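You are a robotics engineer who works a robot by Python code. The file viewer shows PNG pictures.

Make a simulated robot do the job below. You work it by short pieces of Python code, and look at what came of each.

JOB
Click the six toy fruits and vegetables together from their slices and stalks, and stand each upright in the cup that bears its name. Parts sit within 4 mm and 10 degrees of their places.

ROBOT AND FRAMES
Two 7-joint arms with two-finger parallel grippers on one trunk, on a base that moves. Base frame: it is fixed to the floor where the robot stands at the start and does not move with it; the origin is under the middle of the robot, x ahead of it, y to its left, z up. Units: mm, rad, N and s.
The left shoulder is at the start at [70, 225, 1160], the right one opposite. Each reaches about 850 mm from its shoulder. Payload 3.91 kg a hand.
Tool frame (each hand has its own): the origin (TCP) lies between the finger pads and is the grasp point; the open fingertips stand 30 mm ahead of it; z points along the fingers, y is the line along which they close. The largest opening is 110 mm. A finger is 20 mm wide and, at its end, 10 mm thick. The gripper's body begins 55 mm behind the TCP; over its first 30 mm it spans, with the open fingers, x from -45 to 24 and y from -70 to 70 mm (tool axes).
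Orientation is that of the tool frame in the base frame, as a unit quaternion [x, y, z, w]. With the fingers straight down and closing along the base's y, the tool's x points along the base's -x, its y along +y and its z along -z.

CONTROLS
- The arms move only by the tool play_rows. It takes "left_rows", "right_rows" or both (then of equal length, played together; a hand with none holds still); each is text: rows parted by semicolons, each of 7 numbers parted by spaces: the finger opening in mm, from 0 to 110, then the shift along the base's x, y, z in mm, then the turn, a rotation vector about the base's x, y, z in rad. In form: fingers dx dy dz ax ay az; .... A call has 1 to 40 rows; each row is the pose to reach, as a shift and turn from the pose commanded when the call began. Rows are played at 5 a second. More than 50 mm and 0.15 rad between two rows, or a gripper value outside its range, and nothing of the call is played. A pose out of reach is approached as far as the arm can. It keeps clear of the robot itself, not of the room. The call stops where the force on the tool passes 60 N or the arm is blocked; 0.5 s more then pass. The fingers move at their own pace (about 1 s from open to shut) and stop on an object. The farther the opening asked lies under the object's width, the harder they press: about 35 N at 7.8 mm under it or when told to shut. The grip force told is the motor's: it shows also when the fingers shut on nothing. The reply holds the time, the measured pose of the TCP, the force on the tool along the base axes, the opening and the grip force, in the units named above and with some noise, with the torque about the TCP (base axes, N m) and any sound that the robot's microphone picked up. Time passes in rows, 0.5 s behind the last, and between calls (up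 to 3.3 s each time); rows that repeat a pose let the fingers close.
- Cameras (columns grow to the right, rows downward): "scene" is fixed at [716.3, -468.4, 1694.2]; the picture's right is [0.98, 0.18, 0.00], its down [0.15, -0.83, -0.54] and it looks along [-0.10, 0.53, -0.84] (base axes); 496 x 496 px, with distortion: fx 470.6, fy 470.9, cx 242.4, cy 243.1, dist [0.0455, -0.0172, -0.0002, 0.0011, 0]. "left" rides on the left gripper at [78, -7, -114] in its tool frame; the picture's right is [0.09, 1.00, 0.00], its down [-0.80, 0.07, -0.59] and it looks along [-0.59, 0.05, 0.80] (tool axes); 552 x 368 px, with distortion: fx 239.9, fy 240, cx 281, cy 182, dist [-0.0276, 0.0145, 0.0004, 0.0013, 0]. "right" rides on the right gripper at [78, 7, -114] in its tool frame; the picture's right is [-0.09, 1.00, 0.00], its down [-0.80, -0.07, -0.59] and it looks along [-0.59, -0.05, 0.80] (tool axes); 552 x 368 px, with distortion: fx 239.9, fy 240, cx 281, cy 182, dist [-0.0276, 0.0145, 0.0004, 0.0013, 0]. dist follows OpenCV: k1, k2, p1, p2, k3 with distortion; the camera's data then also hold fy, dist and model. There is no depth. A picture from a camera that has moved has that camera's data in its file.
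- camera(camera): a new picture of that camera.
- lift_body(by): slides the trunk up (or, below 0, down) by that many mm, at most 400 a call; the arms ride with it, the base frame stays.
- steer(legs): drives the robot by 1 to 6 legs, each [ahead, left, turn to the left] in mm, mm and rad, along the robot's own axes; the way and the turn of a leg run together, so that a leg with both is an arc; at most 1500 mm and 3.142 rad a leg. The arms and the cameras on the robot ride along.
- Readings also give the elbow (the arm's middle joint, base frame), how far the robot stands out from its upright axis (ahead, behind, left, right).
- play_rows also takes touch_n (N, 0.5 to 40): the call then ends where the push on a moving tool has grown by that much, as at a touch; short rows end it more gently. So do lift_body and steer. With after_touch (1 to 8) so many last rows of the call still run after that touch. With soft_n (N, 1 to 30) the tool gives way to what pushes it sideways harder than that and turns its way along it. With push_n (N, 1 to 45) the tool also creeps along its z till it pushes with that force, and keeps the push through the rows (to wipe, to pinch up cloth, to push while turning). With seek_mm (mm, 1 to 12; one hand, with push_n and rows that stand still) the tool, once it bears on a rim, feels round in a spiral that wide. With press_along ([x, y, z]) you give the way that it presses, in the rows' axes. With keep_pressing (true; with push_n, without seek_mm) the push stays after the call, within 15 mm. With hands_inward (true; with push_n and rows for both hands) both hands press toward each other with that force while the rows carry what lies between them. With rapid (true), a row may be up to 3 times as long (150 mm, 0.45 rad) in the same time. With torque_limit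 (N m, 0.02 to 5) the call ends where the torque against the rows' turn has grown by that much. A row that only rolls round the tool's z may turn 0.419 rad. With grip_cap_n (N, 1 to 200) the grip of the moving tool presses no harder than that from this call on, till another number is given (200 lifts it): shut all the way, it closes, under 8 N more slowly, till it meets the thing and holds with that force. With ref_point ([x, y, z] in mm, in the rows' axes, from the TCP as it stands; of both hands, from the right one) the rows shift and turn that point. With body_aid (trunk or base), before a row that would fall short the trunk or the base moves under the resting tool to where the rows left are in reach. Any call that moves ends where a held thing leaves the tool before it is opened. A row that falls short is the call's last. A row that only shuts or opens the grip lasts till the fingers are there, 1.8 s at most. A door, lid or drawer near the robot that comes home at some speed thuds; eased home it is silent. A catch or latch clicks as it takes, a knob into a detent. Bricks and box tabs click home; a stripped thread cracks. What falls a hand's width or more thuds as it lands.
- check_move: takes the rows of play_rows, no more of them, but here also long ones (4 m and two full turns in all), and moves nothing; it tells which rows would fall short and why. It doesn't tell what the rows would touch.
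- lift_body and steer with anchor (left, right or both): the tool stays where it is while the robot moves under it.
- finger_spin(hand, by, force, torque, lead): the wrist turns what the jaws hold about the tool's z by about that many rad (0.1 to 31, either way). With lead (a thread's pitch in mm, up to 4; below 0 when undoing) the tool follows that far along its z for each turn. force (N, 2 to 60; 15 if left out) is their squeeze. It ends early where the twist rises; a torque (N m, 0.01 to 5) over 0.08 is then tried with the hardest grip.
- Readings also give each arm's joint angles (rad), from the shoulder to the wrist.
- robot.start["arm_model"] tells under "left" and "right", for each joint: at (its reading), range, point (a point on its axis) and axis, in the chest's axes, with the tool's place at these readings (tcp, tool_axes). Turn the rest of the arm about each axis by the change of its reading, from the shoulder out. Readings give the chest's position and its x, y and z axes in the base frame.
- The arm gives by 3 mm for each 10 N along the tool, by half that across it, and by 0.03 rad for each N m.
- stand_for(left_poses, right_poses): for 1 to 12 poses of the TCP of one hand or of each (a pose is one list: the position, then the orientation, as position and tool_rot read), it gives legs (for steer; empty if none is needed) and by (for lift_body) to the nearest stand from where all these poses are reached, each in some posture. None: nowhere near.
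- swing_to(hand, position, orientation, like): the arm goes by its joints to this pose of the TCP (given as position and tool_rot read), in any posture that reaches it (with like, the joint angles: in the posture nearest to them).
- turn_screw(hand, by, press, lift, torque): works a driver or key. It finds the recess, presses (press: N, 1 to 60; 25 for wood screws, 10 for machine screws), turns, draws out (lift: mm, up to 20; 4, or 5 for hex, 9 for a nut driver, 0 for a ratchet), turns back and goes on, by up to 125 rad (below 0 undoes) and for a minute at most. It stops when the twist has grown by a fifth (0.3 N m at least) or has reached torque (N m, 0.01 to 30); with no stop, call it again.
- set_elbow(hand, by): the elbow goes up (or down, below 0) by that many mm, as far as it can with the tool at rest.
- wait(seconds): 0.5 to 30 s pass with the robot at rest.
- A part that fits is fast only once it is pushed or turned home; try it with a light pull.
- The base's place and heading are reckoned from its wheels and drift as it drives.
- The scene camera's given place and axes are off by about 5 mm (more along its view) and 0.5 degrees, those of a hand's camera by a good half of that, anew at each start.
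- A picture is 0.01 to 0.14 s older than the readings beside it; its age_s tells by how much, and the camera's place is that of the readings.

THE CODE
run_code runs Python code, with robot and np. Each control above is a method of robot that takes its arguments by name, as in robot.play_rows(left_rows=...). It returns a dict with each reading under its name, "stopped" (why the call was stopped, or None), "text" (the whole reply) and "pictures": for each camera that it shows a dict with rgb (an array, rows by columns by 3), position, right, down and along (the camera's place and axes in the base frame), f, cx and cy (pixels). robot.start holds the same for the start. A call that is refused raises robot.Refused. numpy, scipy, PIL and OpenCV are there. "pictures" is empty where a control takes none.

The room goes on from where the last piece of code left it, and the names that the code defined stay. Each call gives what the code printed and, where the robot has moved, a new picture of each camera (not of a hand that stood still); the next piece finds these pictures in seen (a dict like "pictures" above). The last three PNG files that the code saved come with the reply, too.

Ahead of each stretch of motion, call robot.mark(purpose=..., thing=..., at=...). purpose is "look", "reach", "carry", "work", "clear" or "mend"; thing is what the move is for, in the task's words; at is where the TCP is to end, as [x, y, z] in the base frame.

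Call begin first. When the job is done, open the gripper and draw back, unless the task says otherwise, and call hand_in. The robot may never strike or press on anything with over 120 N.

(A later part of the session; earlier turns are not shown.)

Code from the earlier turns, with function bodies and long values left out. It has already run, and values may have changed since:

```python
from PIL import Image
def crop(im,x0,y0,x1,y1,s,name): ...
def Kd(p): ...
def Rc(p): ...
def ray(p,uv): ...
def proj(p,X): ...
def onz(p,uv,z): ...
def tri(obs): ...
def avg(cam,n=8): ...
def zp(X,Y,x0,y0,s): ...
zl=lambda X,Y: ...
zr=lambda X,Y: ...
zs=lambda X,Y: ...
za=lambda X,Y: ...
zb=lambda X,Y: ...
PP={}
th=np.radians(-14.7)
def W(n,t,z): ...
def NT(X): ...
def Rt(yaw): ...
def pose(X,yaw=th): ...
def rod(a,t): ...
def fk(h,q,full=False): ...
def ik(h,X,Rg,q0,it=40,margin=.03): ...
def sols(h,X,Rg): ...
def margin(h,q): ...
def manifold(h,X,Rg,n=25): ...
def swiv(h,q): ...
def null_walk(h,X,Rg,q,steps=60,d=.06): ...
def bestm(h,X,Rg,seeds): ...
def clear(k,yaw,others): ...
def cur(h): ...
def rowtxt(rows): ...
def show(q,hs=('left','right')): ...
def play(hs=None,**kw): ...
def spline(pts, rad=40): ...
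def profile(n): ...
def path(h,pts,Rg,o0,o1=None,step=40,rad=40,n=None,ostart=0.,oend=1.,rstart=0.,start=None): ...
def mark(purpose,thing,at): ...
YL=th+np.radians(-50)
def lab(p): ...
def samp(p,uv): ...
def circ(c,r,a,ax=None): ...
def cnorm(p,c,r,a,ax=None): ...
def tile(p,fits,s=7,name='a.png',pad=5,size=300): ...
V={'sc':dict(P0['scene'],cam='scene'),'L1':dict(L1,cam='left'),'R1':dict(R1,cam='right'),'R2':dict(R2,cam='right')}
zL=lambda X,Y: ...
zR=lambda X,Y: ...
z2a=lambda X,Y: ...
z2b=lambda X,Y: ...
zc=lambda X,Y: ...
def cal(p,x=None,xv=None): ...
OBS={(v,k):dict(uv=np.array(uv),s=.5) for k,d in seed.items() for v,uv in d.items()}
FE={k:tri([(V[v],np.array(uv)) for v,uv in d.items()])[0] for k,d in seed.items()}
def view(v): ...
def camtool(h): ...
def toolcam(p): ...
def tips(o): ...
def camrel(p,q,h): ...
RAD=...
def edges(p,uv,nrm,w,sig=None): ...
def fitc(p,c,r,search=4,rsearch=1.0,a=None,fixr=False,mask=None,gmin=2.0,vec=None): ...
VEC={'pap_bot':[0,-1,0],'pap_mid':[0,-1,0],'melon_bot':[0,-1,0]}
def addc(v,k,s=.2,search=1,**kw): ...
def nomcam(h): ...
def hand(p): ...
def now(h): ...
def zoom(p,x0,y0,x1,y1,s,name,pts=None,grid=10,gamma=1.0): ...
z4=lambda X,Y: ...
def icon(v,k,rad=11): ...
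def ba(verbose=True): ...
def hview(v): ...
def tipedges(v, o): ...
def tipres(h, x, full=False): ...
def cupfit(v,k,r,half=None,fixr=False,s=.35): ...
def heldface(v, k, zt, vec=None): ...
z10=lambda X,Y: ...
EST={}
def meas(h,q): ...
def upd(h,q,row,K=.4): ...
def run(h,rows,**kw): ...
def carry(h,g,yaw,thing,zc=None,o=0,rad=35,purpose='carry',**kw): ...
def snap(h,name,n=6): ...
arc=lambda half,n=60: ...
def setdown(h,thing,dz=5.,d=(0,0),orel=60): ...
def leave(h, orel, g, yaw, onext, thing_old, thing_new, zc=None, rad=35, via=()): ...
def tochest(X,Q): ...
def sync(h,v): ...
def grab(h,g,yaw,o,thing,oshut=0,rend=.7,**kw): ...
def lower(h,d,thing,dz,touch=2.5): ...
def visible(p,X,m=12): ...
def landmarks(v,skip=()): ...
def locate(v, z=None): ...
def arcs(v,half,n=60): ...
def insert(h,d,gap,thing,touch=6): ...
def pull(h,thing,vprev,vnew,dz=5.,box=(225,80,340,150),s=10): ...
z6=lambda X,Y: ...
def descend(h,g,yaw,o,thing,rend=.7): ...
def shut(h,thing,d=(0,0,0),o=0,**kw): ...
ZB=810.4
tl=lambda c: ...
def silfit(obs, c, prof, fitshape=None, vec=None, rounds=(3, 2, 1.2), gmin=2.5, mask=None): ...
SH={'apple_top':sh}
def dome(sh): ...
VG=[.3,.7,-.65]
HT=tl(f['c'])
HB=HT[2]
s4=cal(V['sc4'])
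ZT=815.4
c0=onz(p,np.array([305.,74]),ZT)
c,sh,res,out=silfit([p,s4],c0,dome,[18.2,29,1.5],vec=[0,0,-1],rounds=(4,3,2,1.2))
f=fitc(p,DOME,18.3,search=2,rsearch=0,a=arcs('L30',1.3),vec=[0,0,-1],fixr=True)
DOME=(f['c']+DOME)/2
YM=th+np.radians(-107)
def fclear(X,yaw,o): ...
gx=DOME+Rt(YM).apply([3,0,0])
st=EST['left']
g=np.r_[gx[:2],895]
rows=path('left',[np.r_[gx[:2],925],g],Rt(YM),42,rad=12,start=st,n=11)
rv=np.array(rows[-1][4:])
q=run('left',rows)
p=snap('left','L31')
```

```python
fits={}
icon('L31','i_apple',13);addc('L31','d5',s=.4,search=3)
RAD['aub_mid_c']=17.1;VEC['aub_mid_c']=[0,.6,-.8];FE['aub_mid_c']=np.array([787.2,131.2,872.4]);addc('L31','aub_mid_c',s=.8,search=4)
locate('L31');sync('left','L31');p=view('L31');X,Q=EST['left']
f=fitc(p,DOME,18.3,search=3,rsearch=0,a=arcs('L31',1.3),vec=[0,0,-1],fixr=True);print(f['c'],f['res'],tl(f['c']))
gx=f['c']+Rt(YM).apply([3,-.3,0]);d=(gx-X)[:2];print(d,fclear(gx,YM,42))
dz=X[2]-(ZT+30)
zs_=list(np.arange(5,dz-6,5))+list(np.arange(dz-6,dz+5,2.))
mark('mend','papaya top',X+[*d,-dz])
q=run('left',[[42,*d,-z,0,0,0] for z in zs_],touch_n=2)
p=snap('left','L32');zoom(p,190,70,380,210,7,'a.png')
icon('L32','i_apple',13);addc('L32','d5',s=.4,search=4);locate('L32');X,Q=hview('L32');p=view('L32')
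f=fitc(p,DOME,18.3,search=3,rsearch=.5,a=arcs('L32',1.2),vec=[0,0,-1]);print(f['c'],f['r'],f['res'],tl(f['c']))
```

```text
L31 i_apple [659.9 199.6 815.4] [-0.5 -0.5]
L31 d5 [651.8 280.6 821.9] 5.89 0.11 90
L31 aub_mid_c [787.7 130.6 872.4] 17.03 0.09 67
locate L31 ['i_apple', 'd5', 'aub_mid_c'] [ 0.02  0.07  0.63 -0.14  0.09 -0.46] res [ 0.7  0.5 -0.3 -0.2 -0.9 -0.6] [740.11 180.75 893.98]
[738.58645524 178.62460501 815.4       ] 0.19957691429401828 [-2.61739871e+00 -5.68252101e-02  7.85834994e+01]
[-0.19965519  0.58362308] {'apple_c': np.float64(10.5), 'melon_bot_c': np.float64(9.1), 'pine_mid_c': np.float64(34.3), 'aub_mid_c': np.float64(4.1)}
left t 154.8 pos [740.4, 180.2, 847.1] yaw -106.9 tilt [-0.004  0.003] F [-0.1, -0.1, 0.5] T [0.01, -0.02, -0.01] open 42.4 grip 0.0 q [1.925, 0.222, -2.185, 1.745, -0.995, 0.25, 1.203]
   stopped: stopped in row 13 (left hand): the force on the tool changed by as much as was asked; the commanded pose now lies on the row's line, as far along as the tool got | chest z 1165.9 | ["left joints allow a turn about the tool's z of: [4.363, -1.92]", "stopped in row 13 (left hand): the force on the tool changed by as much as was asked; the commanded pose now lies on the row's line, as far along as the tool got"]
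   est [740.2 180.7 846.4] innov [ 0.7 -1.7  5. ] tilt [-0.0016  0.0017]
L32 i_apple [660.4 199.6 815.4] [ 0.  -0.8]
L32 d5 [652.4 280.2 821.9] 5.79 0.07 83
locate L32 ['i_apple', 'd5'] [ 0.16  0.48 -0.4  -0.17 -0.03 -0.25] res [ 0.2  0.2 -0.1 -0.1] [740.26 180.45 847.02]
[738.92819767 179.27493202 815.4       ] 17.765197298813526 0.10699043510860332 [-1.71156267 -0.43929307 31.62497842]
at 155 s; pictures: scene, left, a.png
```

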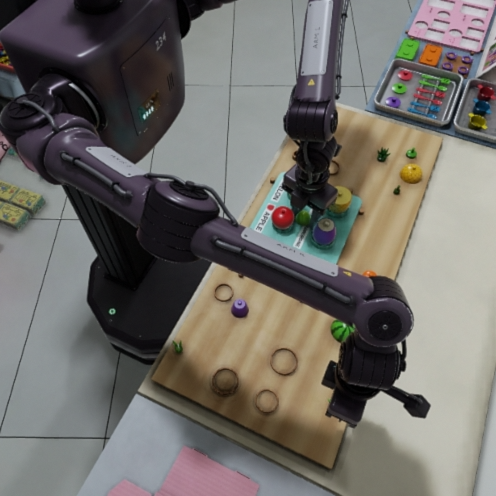

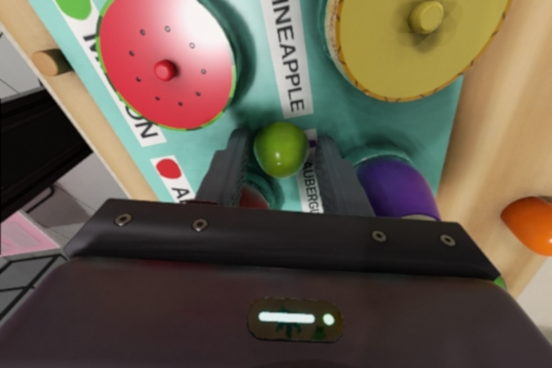

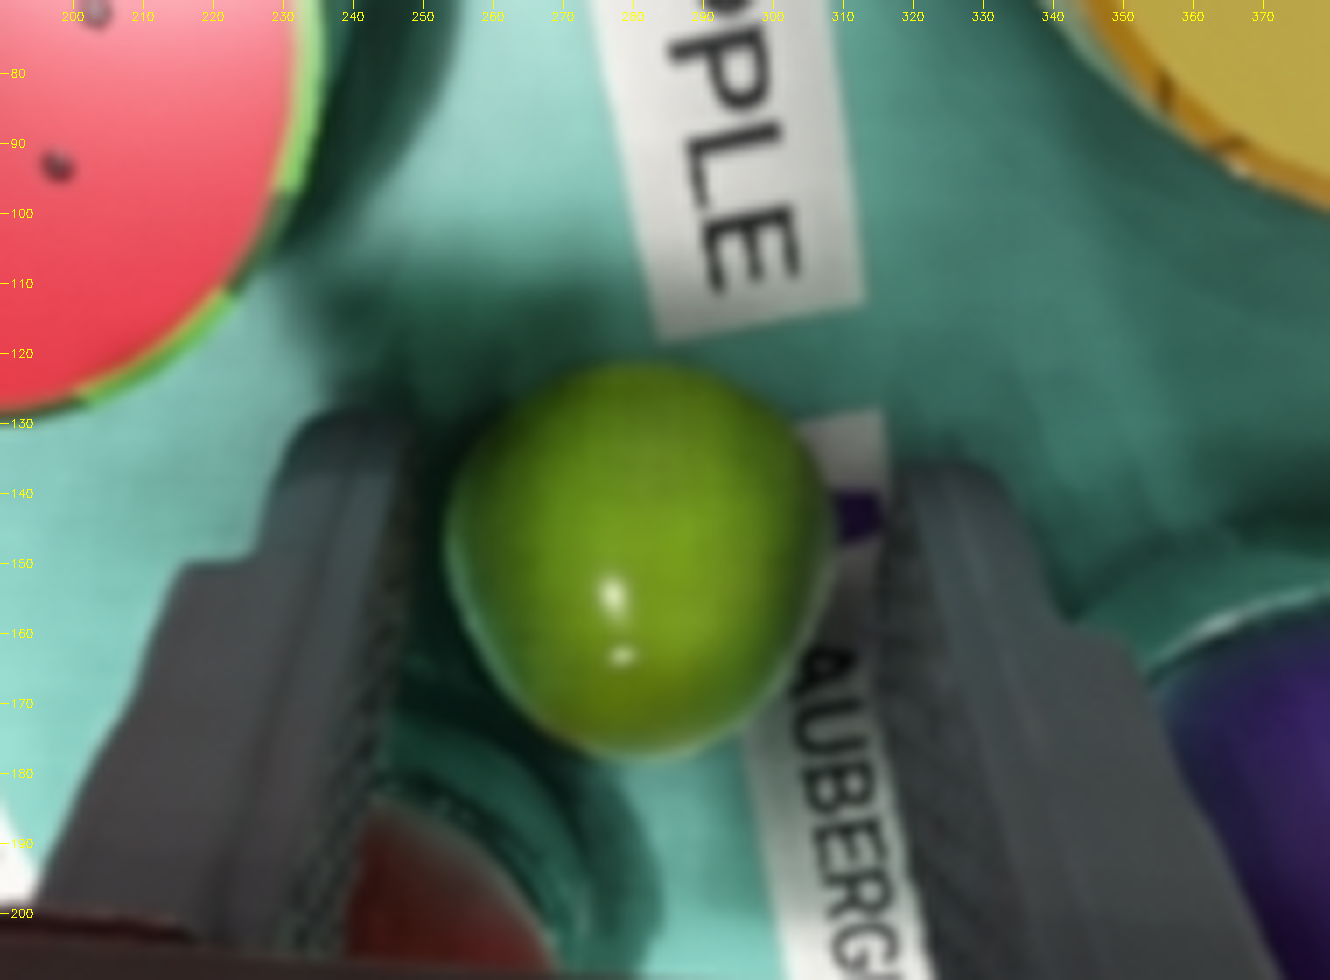

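```python
sync('left','L32')
mark('mend','papaya top',EST['left'][0])
q=run('left',[[42,0,0,-.6,0,0,0],[0,0,0,-.6,0,0,0]],grip_cap_n=6)
snap('left','L33',3)
mark('mend','papaya top',EST['left'][0]+[0,0,5])
q=run('left',[[0,0,0,3,0,0,0],[0,0,0,5,0,0,0]])
snap('left','L34',3)
q=robot.wait(seconds=2.5);show(q,['left'])
snap('left','L35',3)
Image.fromarray(np.hstack([zoom(V[v],245,110,320,190,6.5,None,gamma=.75) for v in ['L33','L34','L35']])).save('a.png')
```

```text
left t 156.1 pos [739.5, 182.4, 847.3] yaw -107.0 tilt [-0.001  0.002] F [0.6, 0.2, 1.7] T [-0.02, -0.02, -0.01] open 35.9 grip 9.2 q [1.925, 0.225, -2.185, 1.749, -0.993, 0.246, 1.199]
   stopped: None | chest z 1166.0 | ["left joints allow a turn about the tool's z of: [4.363, -1.92]"]
   est [740.3 180.8 846.8] innov [0.2 0.9 0.9] tilt [-0.001   0.0016]
left t 157.0 pos [739.2, 182.3, 851.9] yaw -107.0 tilt [-0.001  0.002] F [-0.4, -0.4, -0.1] T [-0.04, 0.0, -0.02] open 35.9 grip 7.4 q [1.934, 0.229, -2.176, 1.756, -1.002, 0.253, 1.203]
   stopped: None | chest z 1166.0 | ["left joints allow a turn about the tool's z of: [4.363, -1.92]"]
   est [740.2 181.  851.8] innov [-0.4  0.6 -0. ] tilt [-0.0011  0.0019]
left t 159.5 pos [739.3, 182.3, 851.9] yaw -107.0 tilt [-0.001  0.002] F [-0.6, -0.2, -0.6] T [0.0, 0.07, -0.02] open 35.9 grip 7.1 q [1.934, 0.229, -2.178, 1.756, -1.002, 0.253, 1.203]
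   stopped: None | chest z 1166.0 | []
at 160 s; pictures: scene, left, a.png
```

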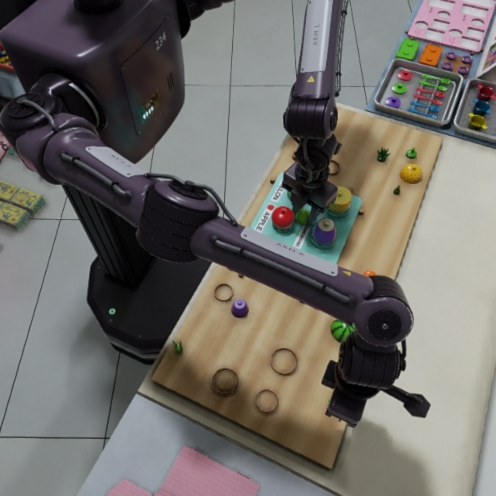

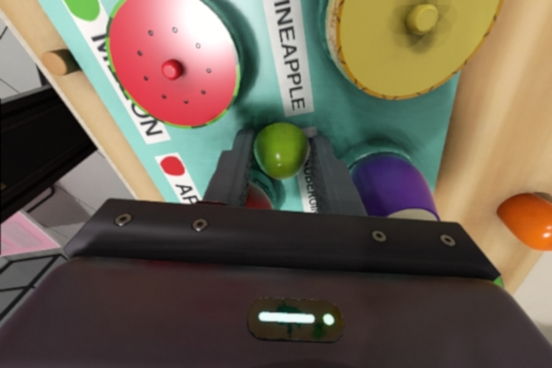

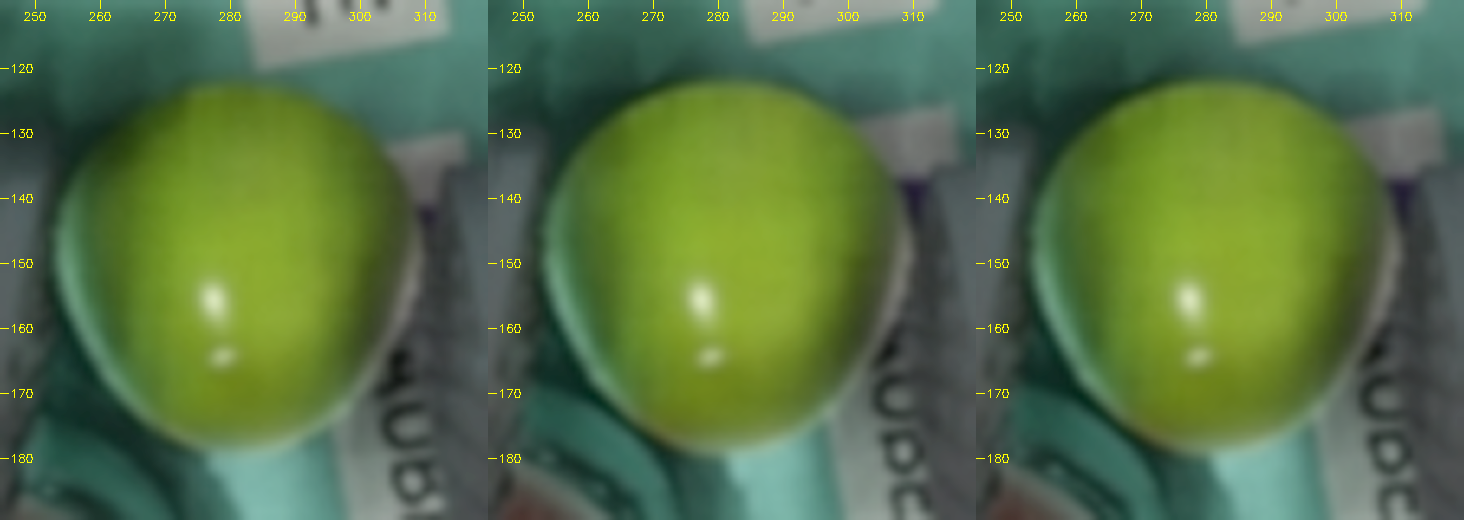

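```python
p=view('L34');X,Q=hand(V['L34']);HB=30.8
f=fitc(p,X+Q.apply([-2,0,HB]),18.2,search=2,rsearch=0,a=arcs('L34',1.1),vec=[0,0,-1],fixr=True);HT=tl(f['c']);print(HT,f['res'])
g=np.r_[FE['pap_mid_c'][:2],865+HB+21]-np.r_[Rt(YM).apply([HT[0],0,0])[:2],0]
q=carry('left',g,YM,'papaya top',zc=926,step=28,rad=[25,20]);CH=g.copy()
p=snap('left','L36');zoom(p,190,50,380,200,7,'a.png')
```

```text
[-2.15846897 -0.41039634 30.80063256] 0.1088021099263185
aim [669.8  61.9 916.8]
left t 161.9 pos [670.0, 61.5, 916.5] yaw -106.9 tilt [ 0.002 -0.003] F [-1.0, -0.8, 0.6] T [0.01, -0.01, -0.03] open 35.9 grip 7.2 q [2.0, -0.091, -1.969, 1.595, -1.119, 0.408, 1.407]
   stopped: None | chest z 1166.1 | ["left joints allow a turn about the tool's z of: [2.269, -1.745]"]
   est [670.2  61.7 916.6] innov [ 0.9 -0.6 -0.5] tilt [ 0.001  -0.0013]
at 162 s; pictures: scene, left, a.png
```

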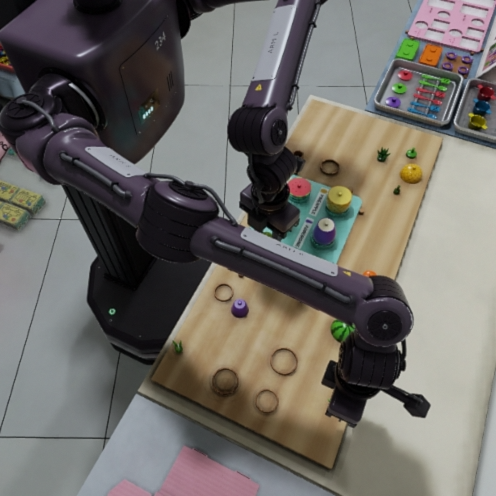

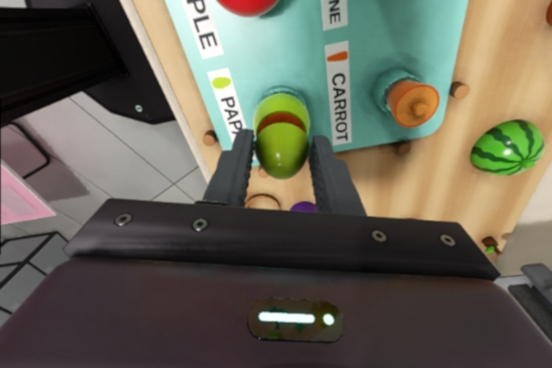

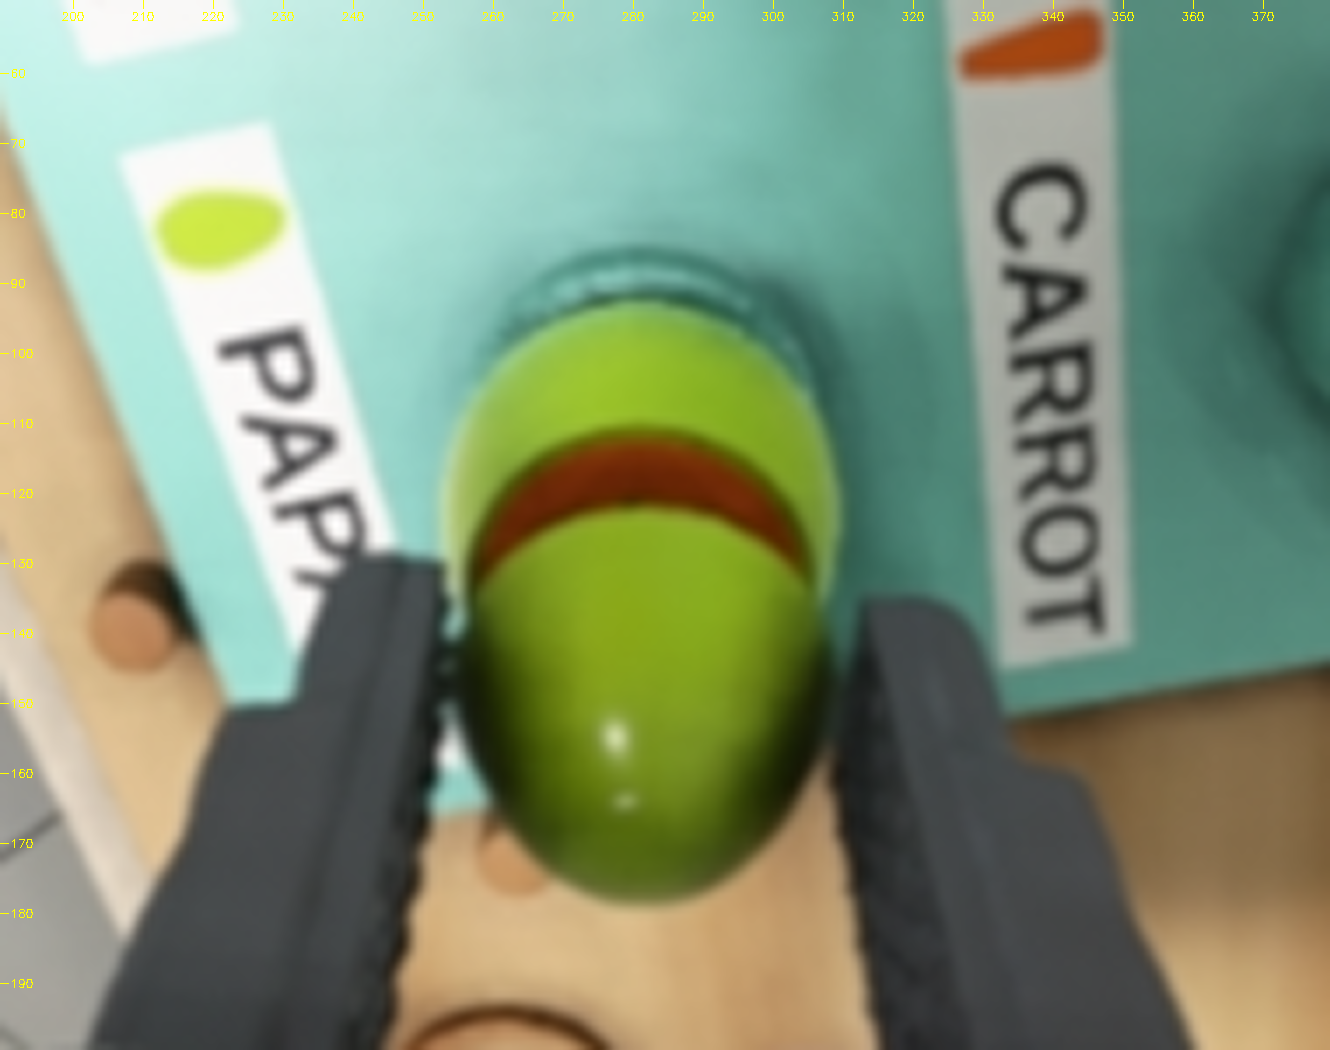

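```python
fits={}
landmarks('L36',skip=['d1']);locate('L36');sync('left','L36');p=view('L36');X,Q=EST['left']
fb=fitc(p,X+Q.apply(HT),18.2,search=2,rsearch=0,a=arcs('L36',.9),vec=[0,1,0],fixr=True);print('base',tl(fb['c']).round(2),fb['res'])
ft=fitc(p,FE['pap_mid_c'],16.7,search=2,rsearch=0,a=arcs('L36',1.15),vec=[0,-1,0],fixr=True);print('target',ft['c'].round(2),tl(ft['c']).round(2),ft['res'],'pred',tl(FE['pap_mid_c']).round(2))
e=(X-CH)[:2];d=(ft['c']-fb['c'])[:2]+.5*e;print('e',e,'d',d)
f=fitc(p,FE['carrot_bot_c'],13.3,search=5,vec=[0,1,0]);print('carrot',f['c'].round(1),f['r'],FE['carrot_bot_c'].round(1))
assert np.linalg.norm(d)<1.6 and ft['res']<.15 and fb['res']<.15
q=insert('left',d,X[2]-HB-865,'papaya top',touch=5)
p=snap('left','L37')
if 'snap' in q['text']: q=pull('left','papaya top','L37','L38',box=(225,80,340,185),s=7)
else: zoom(p,190,50,380,200,7,'a.png')
```

```text
L36 i_pap [634.3 104.5 815.4] [0.1 0.3]
L36 i_car [728.5  79.7 816. ] [0.1 0.4]
L36 d2 [760.1 -24.1 821.5] 5.83 0.12 89
L36 d4 [812.7  10.  821.1] 6.03 0.09 90
locate L36 ['i_pap', 'i_car', 'd2', 'd4'] [-0.11 -0.13 -0.24  0.02  0.14  0.04] res [ 0.1 -0.1 -0.4 -0.2  0.6 -0.  -0.1  0.3] [670.22  61.97 916.71]
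base [-1.88 -0.2  30.8 ] 0.07086521825791156
target [668.89  60.48 865.  ] [-1.94 -0.44 51.71] 0.10109792697788324 pred [-2.36 -0.4  51.71]
e [0.38384418 0.02930582] d [-0.02516614  0.06626905]
carrot [761.9  36.4 861.1] 13.24039587822318 [762.3  36.5 861.1]
left t 164.3 pos [669.4, 62.6, 897.8] yaw -106.9 tilt [ 0.004 -0.003] F [-1.4, 0.3, 0.2] T [-0.03, 0.01, 0.01] open 35.9 grip 7.3 q [1.958, -0.101, -1.991, 1.585, -1.101, 0.372, 1.407]
   stopped: stopped in row 9 (left hand): the force on the tool changed by as much as was asked; the commanded pose now lies on the row's line, as far along as the tool got | chest z 1166.0 | ["left joints allow a turn about the tool's z of: [2.094, -1.745]", 'heard: snap', "stopped in row 9 (left hand): the force on the tool changed by as much as was asked; the commanded pose now lies on the row's line, as far along as the tool got"]
   est [670.2  61.8 897.2] innov [ 0.1 -0.6  5.4] tilt [ 0.002  -0.0019]
gap left 1.4 SNAP
left t 164.9 pos [670.4, 62.9, 901.8] yaw -106.9 tilt [ 0.002 -0.003] F [-0.2, -0.3, -0.1] T [0.02, 0.03, 0.01] open 35.9 grip 7.0 q [1.967, -0.098, -1.984, 1.585, -1.107, 0.38, 1.403]
   stopped: None | chest z 1166.0 | ["left joints allow a turn about the tool's z of: [2.269, -1.745]"]
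   est [670.5  61.8 902. ] innov [ 0.8  0.1 -0.6] tilt [ 0.002  -0.0023]
at 165 s; pictures: scene, left, a.png
```

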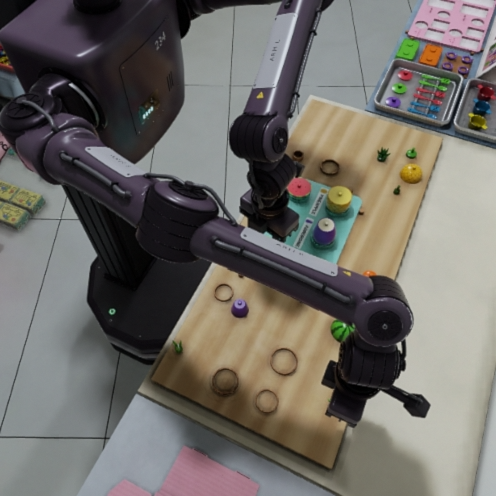

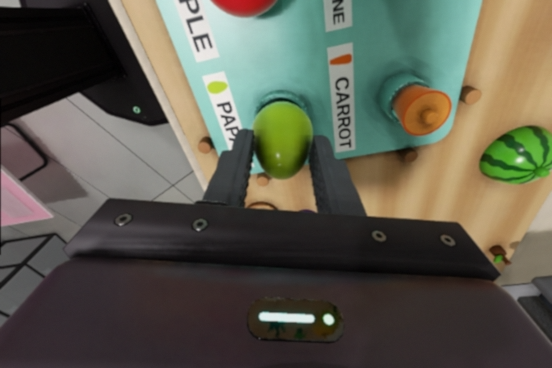

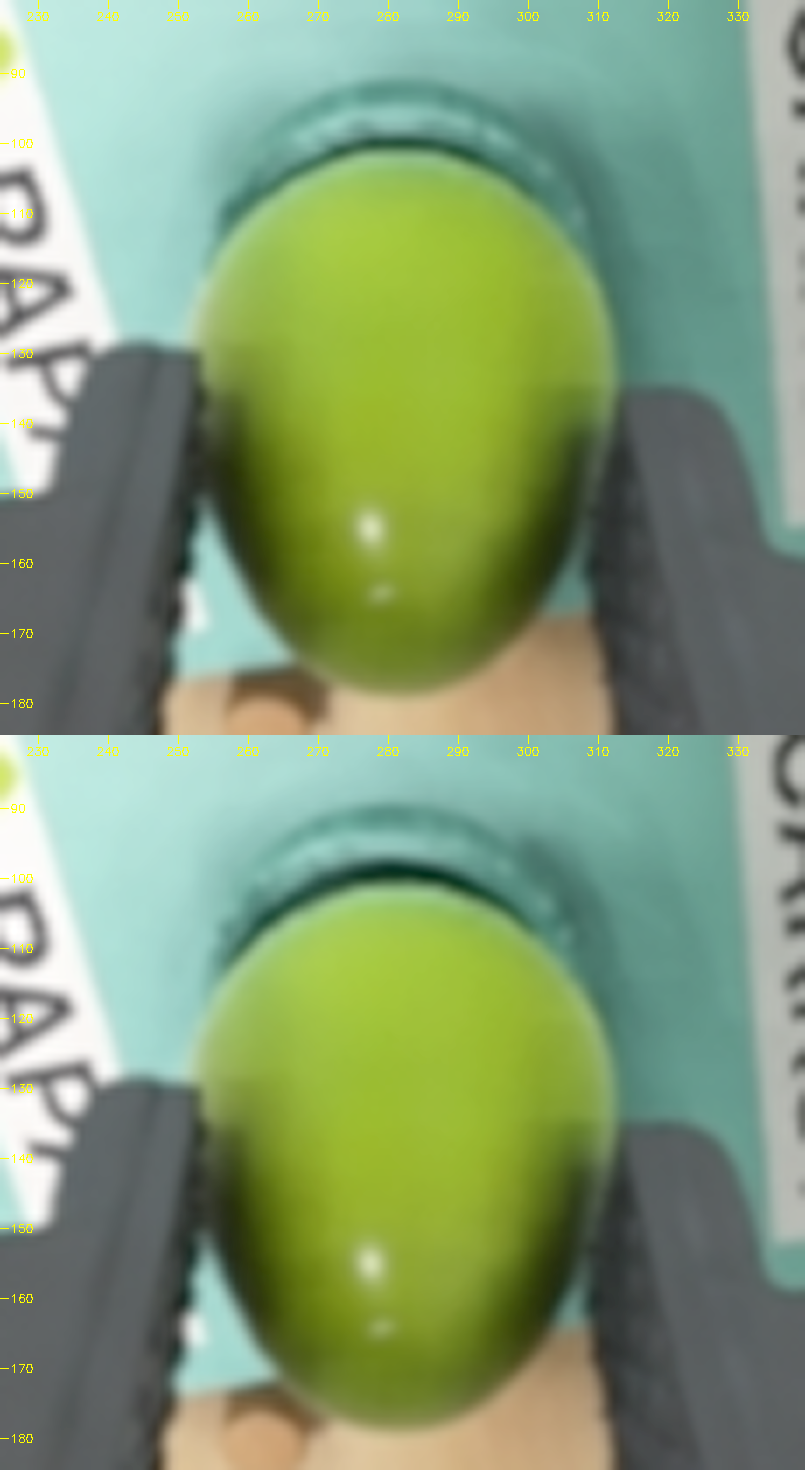

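```python
sv=view('sc')
c,sh,res,out=silfit([view('L14'),view('L15'),view('L1'),sv],np.r_[onz(sv,za(917,520),ZB+4)[:2],ZB],dome,[27,24,2.4],vec=[0,0,-1],rounds=(4,3,2,1.2));print(c,sh,res)
FE['pine_top']=c;SH['pine_top']=sh;tile(None,out,name='b.png')
assert np.linalg.norm(c[:2]-PP['pine_top'][:2])<14
q=setdown('left','papaya top',5.)
YL2=th+np.radians(-60)
q=leave('left',50,np.r_[c[:2],905],YL2,68,'papaya top','pineapple top',zc=945,rad=[25,40])
p=snap('left','L39');zoom(p,150,0,450,210,5,'a.png')
```

```text
[981.01234241 359.91902454 810.4       ] [26.04016276 26.15454325  2.34347521] 0.2993701068903647
left t 165.8 pos [668.8, 63.0, 897.2] yaw -106.8 tilt [ 0.002 -0.003] F [-0.5, -0.1, 1.7] T [-0.04, -0.01, -0.01] open 35.9 grip 6.9 q [1.957, -0.101, -1.99, 1.585, -1.103, 0.368, 1.407]
   stopped: None | chest z 1166.1 | ["left joints allow a turn about the tool's z of: [2.094, -1.745]"]
   est [670.3  61.7 896.8] innov [-0.6 -0.2 -0.4] tilt [ 0.0025 -0.0026]
left t 166.5 pos [669.5, 60.5, 895.8] yaw -106.9 tilt [ 0.003 -0.001] F [0.0, -0.1, -0.8] T [0.02, 0.01, 0.01] open 49.9 grip 0.1 q [1.955, -0.105, -1.991, 1.583, -1.103, 0.37, 1.407]
   stopped: None | chest z 1166.0 | ["left joints allow a turn about the tool's z of: [2.094, -1.745]"]
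   est [670.1  61.4 896.4] innov [-0.4 -0.9 -0.9] tilt [ 0.0025 -0.002 ]
aim [981.  359.9 905. ]
left t 170.4 pos [979.6, 359.6, 903.8] yaw -60.2 tilt [-0.003 -0.   ] F [1.1, 0.4, 0.8] T [0.01, 0.0, 0.02] open 67.9 grip 0.0 q [1.864, 0.377, -2.335, 0.937, -1.178, 0.599, 1.101]
   stopped: None | chest z 1167.4 | ["left joints allow a turn about the tool's z of: [4.189, -2.094]"]
   est [981.  359.8 904.4] innov [-0.  -0.3 -1.6] tilt [-0.001  -0.0002]
at 170 s; pictures: scene, left, b.png, a.png
```

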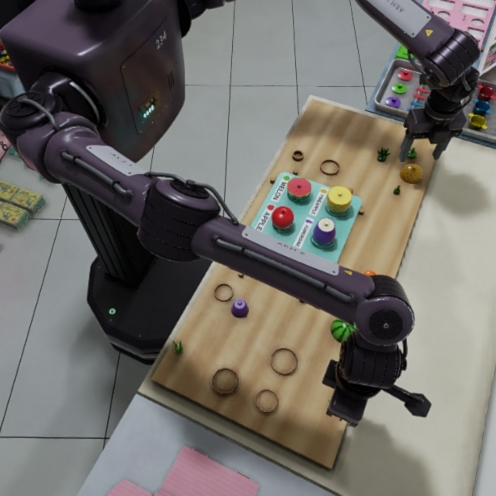

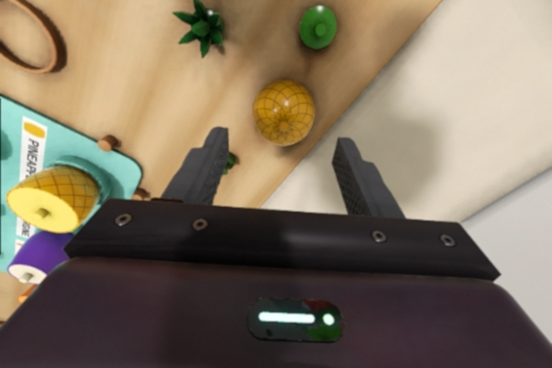

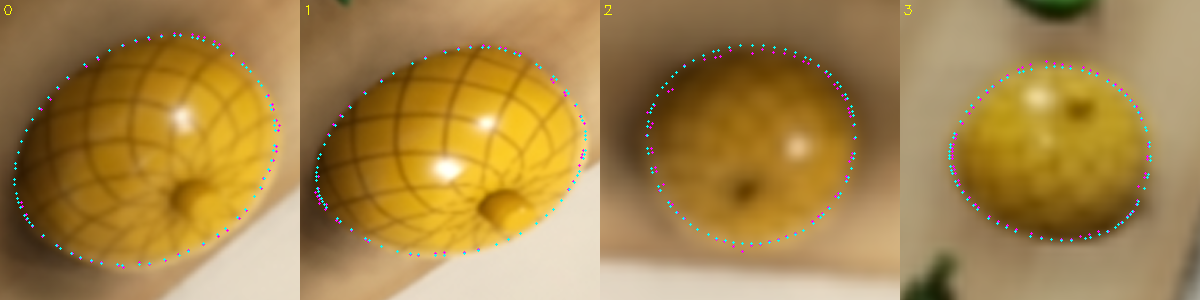

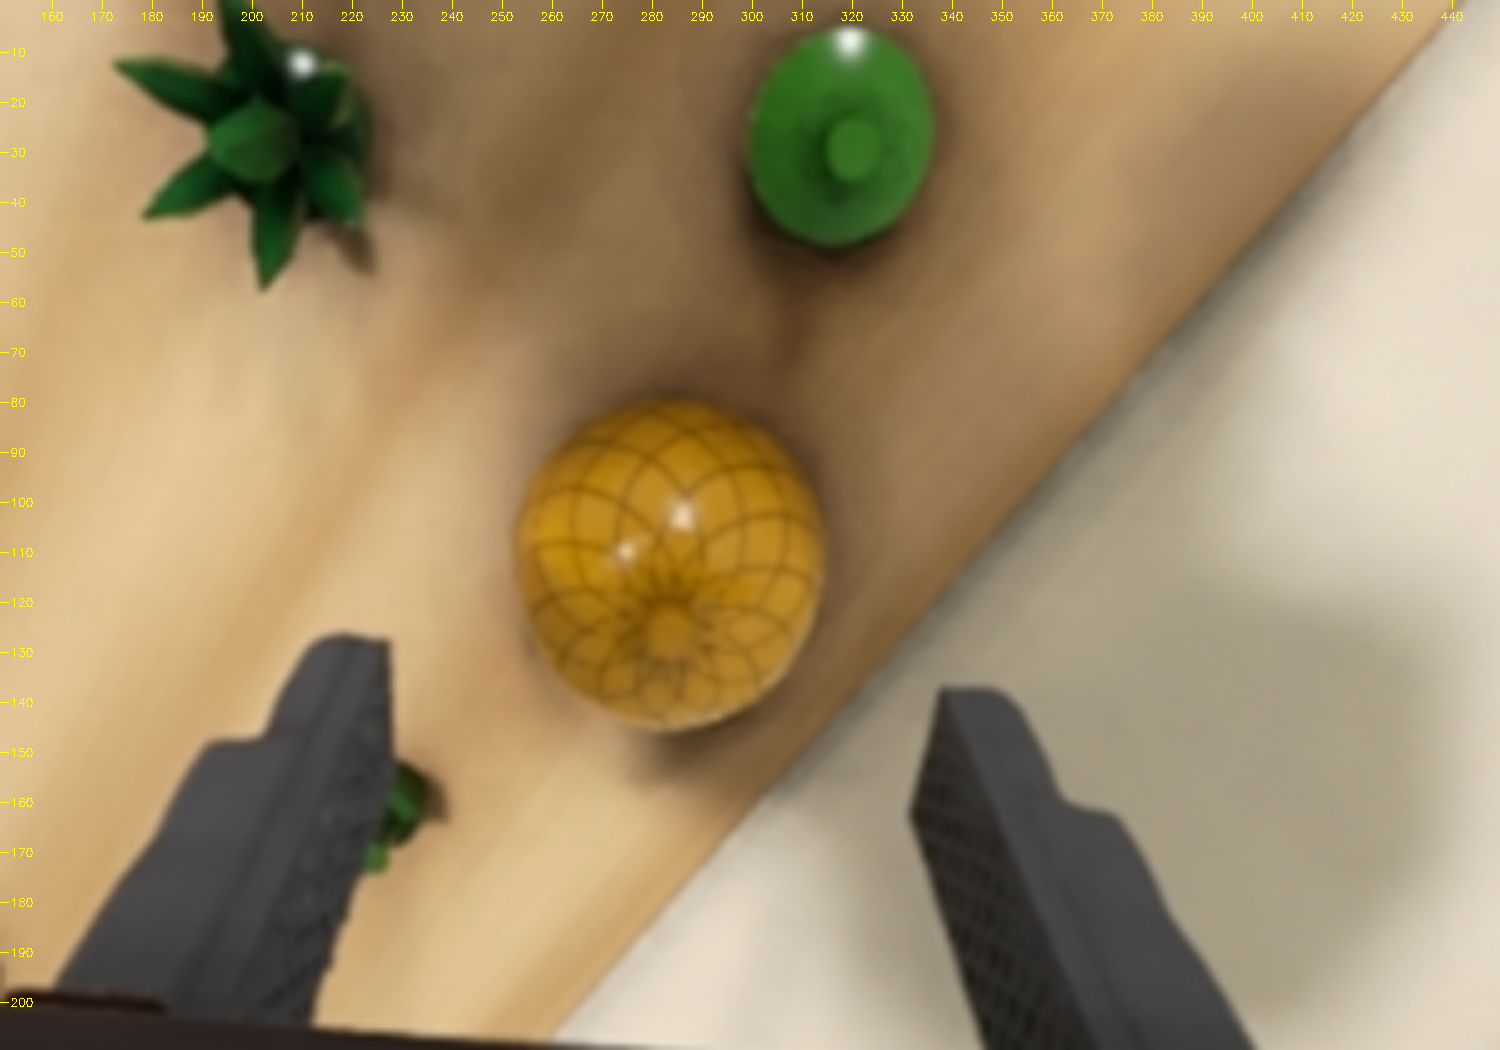

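```python
p=view('L39');X,Q=EST['left'];VP=[.3,0,-.95]
f=fitc(p,FE['pine_top'],26.8,search=3,rsearch=.5,a=arcs('L39',1.2),vec=VP);print('base',f['c'],f['r'],f['res'],tl(f['c']))
c,sh,res,out=silfit([p],FE['pine_top'],dome,SH['pine_top'],vec=VP);print(c,sh,res)
def touchdown(h,xy,o,thing,zfloor=None):
    X=EST[h][0];d=np.array(xy)-X[:2];dz=X[2]-((ZB if zfloor is None else zfloor)+30.8)
    zs_=list(np.arange(5,dz-5,5))+list(np.arange(dz-5,dz+5,2.))
    mark('reach',thing,X+[*d,-dz]);print('aim',(X+[*d,-dz]).round(1))
    return run(h,[[o,*d,-z,0,0,0] for z in zs_],touch_n=2)
q=touchdown('left',(f['c'][:2]+c[:2])/2,68,'pineapple top')
p=snap('left','L40');X,Q=EST['left']
f=fitc(p,c,26.8,search=4,rsearch=.5,a=arcs('L40',1.2),vec=VP);print('base',f['c'],f['r'],f['res'],tl(f['c']))
if abs(X[2]-ZB-31)<2 and np.abs(tl(f['c'])[:2]).max()<3.5:
    mark('reach','pineapple top',X)
    q=run('left',[[0,0,0,0,0,0,0]],grip_cap_n=8)
    p=snap('left','L41');X,Q=EST['left'];HB=30.9
    f=fitc(p,X+Q.apply([0,0,HB]),26.8,search=4,rsearch=0,a=arcs('L41',1.1),vec=VP,fixr=True);HT=tl(f['c']);print('held',HT,f['res'])
zoom(p,190,70,380,210,7,'a.png')
```

```text
base [982.509677   359.28422368 810.4       ] 27.114271224657678 0.10264966308533675 [-0.88541184  1.42343382 93.9598299 ]
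[982.0831194  359.89163726 810.4       ] [26.50825143 45.04843206  1.48822096] 0.25881781836515216
aim [982.3 359.6 841.2]
left t 174.2 pos [981.9, 360.5, 841.7] yaw -60.2 tilt [-0.003 -0.   ] F [0.1, 0.5, 0.4] T [-0.04, -0.01, -0.01] open 67.9 grip 0.1 q [1.702, 0.375, -2.236, 0.841, -1.161, 0.494, 1.056]
   stopped: stopped in row 16 (left hand): the force on the tool changed by as much as was asked; the commanded pose now lies on the row's line, as far along as the tool got | chest z 1166.1 | ["left joints allow a turn about the tool's z of: [4.189, -2.269]", "stopped in row 16 (left hand): the force on the tool changed by as much as was asked; the commanded pose now lies on the row's line, as far along as the tool got"]
   est [982.3 359.7 841.4] innov [0.1 0.4 3.2] tilt [-0.0013 -0.0002]
base [982.04941579 359.2818175  810.4       ] 26.44988464983276 0.16128772562280386 [-0.37553487 -0.35866336 30.98671725]
left t 176.6 pos [980.1, 362.1, 842.1] yaw -60.2 tilt [ 0.002 -0.001] F [0.1, 0.0, 0.3] T [0.0, 0.0, 0.03] open 53.0 grip 8.3 q [1.707, 0.382, -2.234, 0.852, -1.162, 0.487, 1.056]
   stopped: None | chest z 1166.2 | ["left joints allow a turn about the tool's z of: [4.189, -2.269]"]
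   est [981.8 360.5 841.9] innov [-1.5  1.9  1.2] tilt [-0.0007 -0.0004]
held [-1.82458215 -0.09474861 30.90036582] 0.17630778354010573
at 177 s; pictures: scene, left, a.png
```

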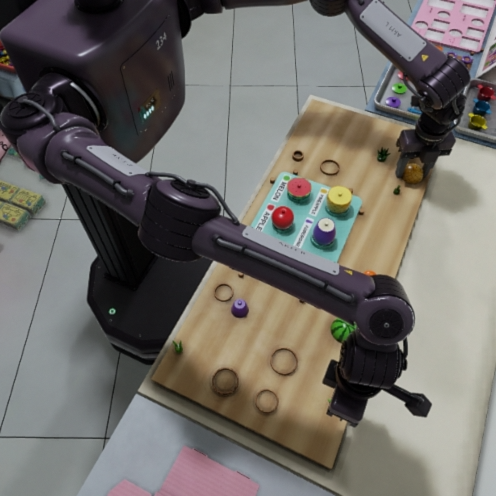

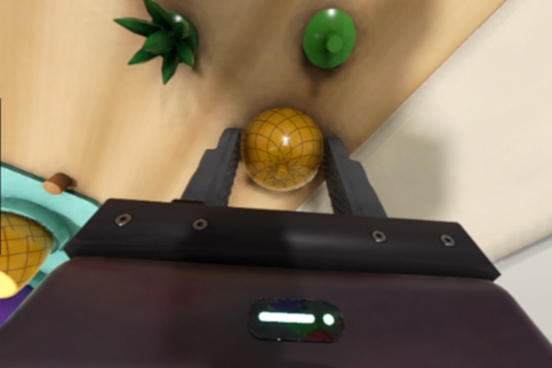

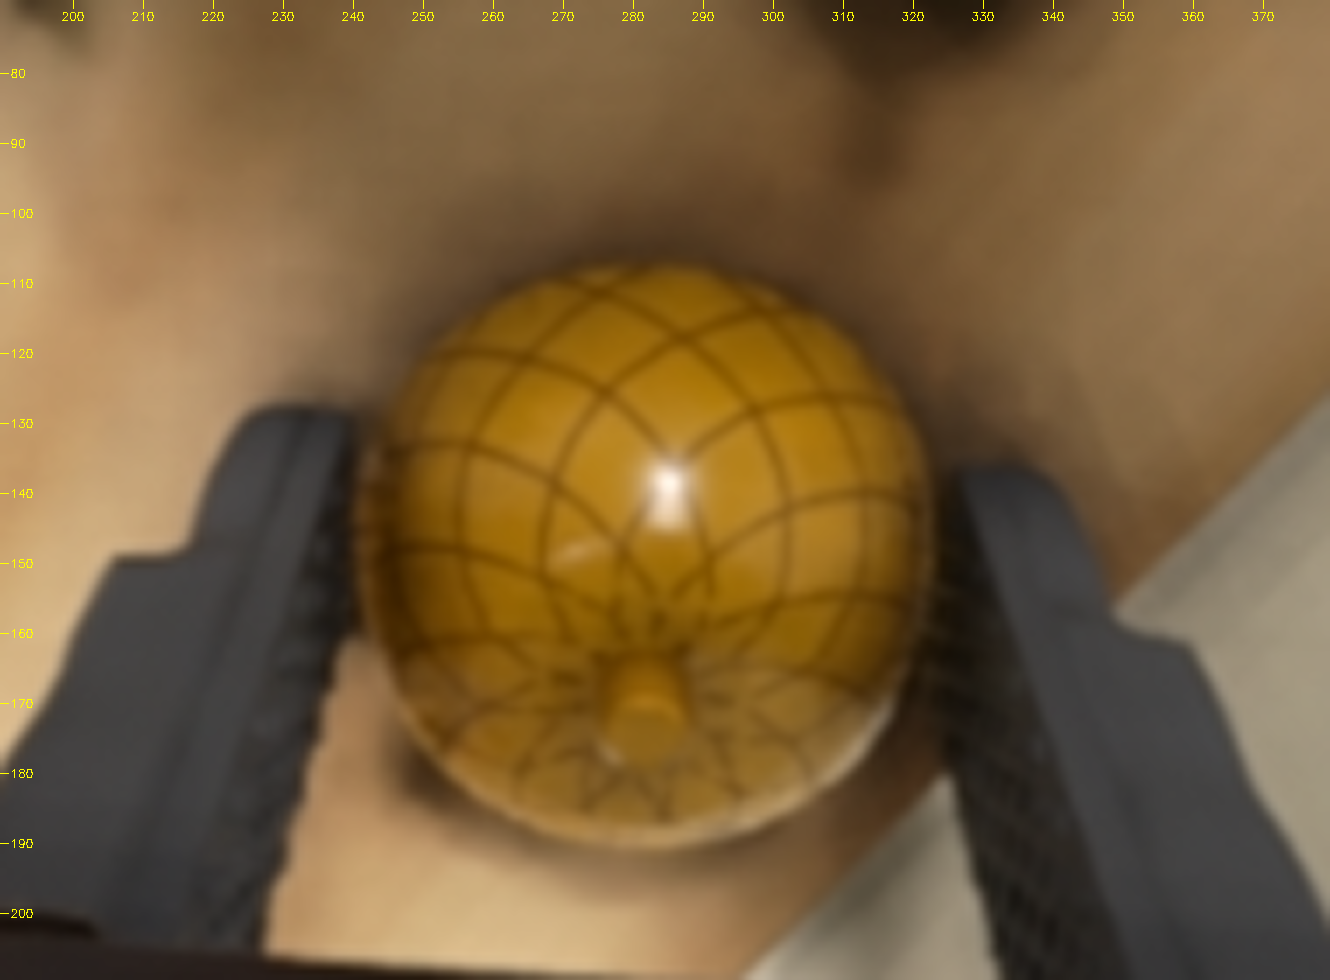

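```python
FE['pine_mid_c']=np.array([811.0,224.8,862.3])
g=np.r_[FE['pine_mid_c'][:2],862.3+HB+21]-np.r_[Rt(YL2).apply([-1.6,0,0])[:2],0]
q=carry('left',g,YL2,'pineapple top',zc=924,step=32,rad=[40,22]);CH=g.copy()
p=snap('left','L42');zoom(p,190,50,380,200,7,'a.png')
fits={};landmarks('L42');addc('L42','melon_bot_c',search=3,s=.5);locate('L42');sync('left','L42');p=view('L42');X,Q=EST['left']
```

```text
aim [810.6 226.3 914.2]
left t 180.0 pos [810.0, 225.2, 916.8] yaw -59.8 tilt [0.003 0.   ] F [-0.4, 0.6, -1.2] T [-0.04, 0.0, -0.01] open 53.0 grip 7.9 q [1.96, 0.407, -2.061, 1.637, -1.216, 0.326, 1.735]
   stopped: None | chest z 1167.1 | ["left joints allow a turn about the tool's z of: [4.887, -1.396]"]
   est [810.3 225.9 914.8] innov [-0.7 -1.1  1.5] tilt [0.0008 0.0002]
L42 i_apple [661.  199.7 815.4] [ 1.2 -0.3]
L42 i_pap [635.2 105.7 815.4] [ 0.8 -0.5]
L42 i_pine [778.2 269.7 815.8] [1.1 0.4]
L42 d3 [596.4  67.6 820.7] 5.87 0.07 89
L42 d7 [839.7 279.4 821.1] 5.73 0.07 88
L42 melon_bot_c [719.1 249.6 843.3] 27.73 0.1 72
locate L42 ['i_apple', 'i_pap', 'i_pine', 'd3', 'd7', 'melon_bot_c'] [-0.85  0.62 -0.64  0.93  1.48  0.01] res [-0.3  0.3 -0.   0.6 -0.8 -1.4  0.7 -1.2  1.2  1.3 -0.5  0.4] [809.71 225.66 915.61]
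at 180 s; pictures: scene, left, a.png
```

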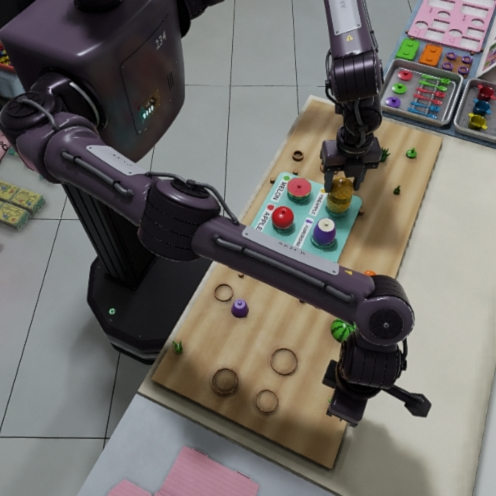

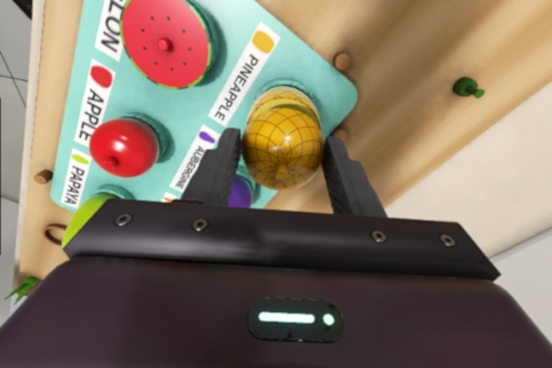

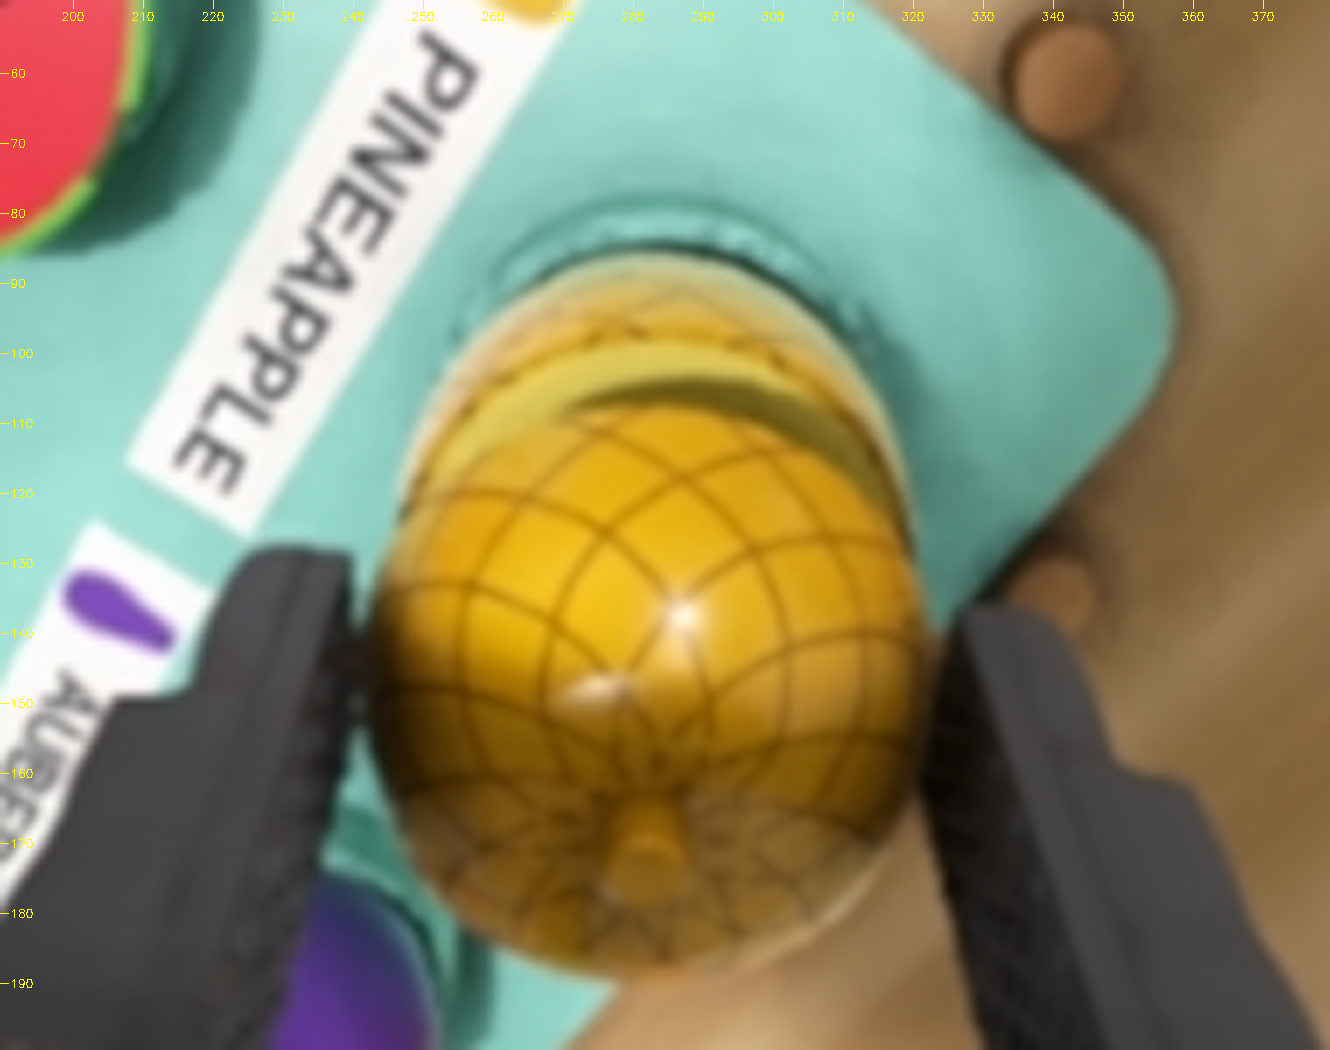

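```python
fb=fitc(p,X+Q.apply(HT),26.9,search=2,rsearch=0,a=arcs('L42',.9),vec=[0,-1,0],fixr=True);print('base',tl(fb['c']).round(2),fb['res'])
ft=fitc(p,FE['pine_mid_c'],25.7,search=2,rsearch=0,a=arcs('L42',1.1),vec=[0,1,0],fixr=True);print('target',ft['c'].round(2),tl(ft['c']).round(2),ft['res'],'pred',tl(FE['pine_mid_c']).round(2))
tile(None,dict(t=(p,ft),b=(p,fb)),name='b.png')
e=(X-CH)[:2];hb=(fb['c']+X+Q.apply(HT))/2;d=(ft['c']-hb)[:2]+.5*e;print('e',e,'d',d)
assert np.linalg.norm(d)<2 and ft['res']<.2 and fb['res']<.2 and np.linalg.norm((ft['c']-FE['pine_mid_c'])[:2])<1
q=insert('left',d,X[2]-HB-862.3,'pineapple top',touch=5)
p=snap('left','L43')
if 'snap' in q['text']: q=pull('left','pineapple top','L43','L44',box=(225,75,340,150),s=9)
else: zoom(p,190,50,380,200,7,'a.png')
```

```text
base [-1.29  0.35 30.9 ] 0.29176188209056775
target [811.23 224.08 862.3 ] [-1.97  0.94 53.31] 0.12871455933034281 pred [-1.22  0.91 53.31]
e [-0.86663624 -0.68819908] d [ 0.49746354 -0.4963205 ]
Traceback (most recent call last):
  File "code86", line 6, in <module>
    assert np.linalg.norm(d)<2 and ft['res']<.2 and fb['res']<.2 and np.linalg.norm((ft['c']-FE['pine_mid_c'])[:2])<1
           ^^^^^^^^^^^^^^^^^^^^^^^^^^^^^^^^^^^^^^^^^^^^^^^^^^^^^^^^^^^^^^^^^^^^^^^^^^^^^^^^^^^^^^^^^^^^^^^^^^^^^^^^^^
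AssertionError
at 180 s; pictures: b.png
```

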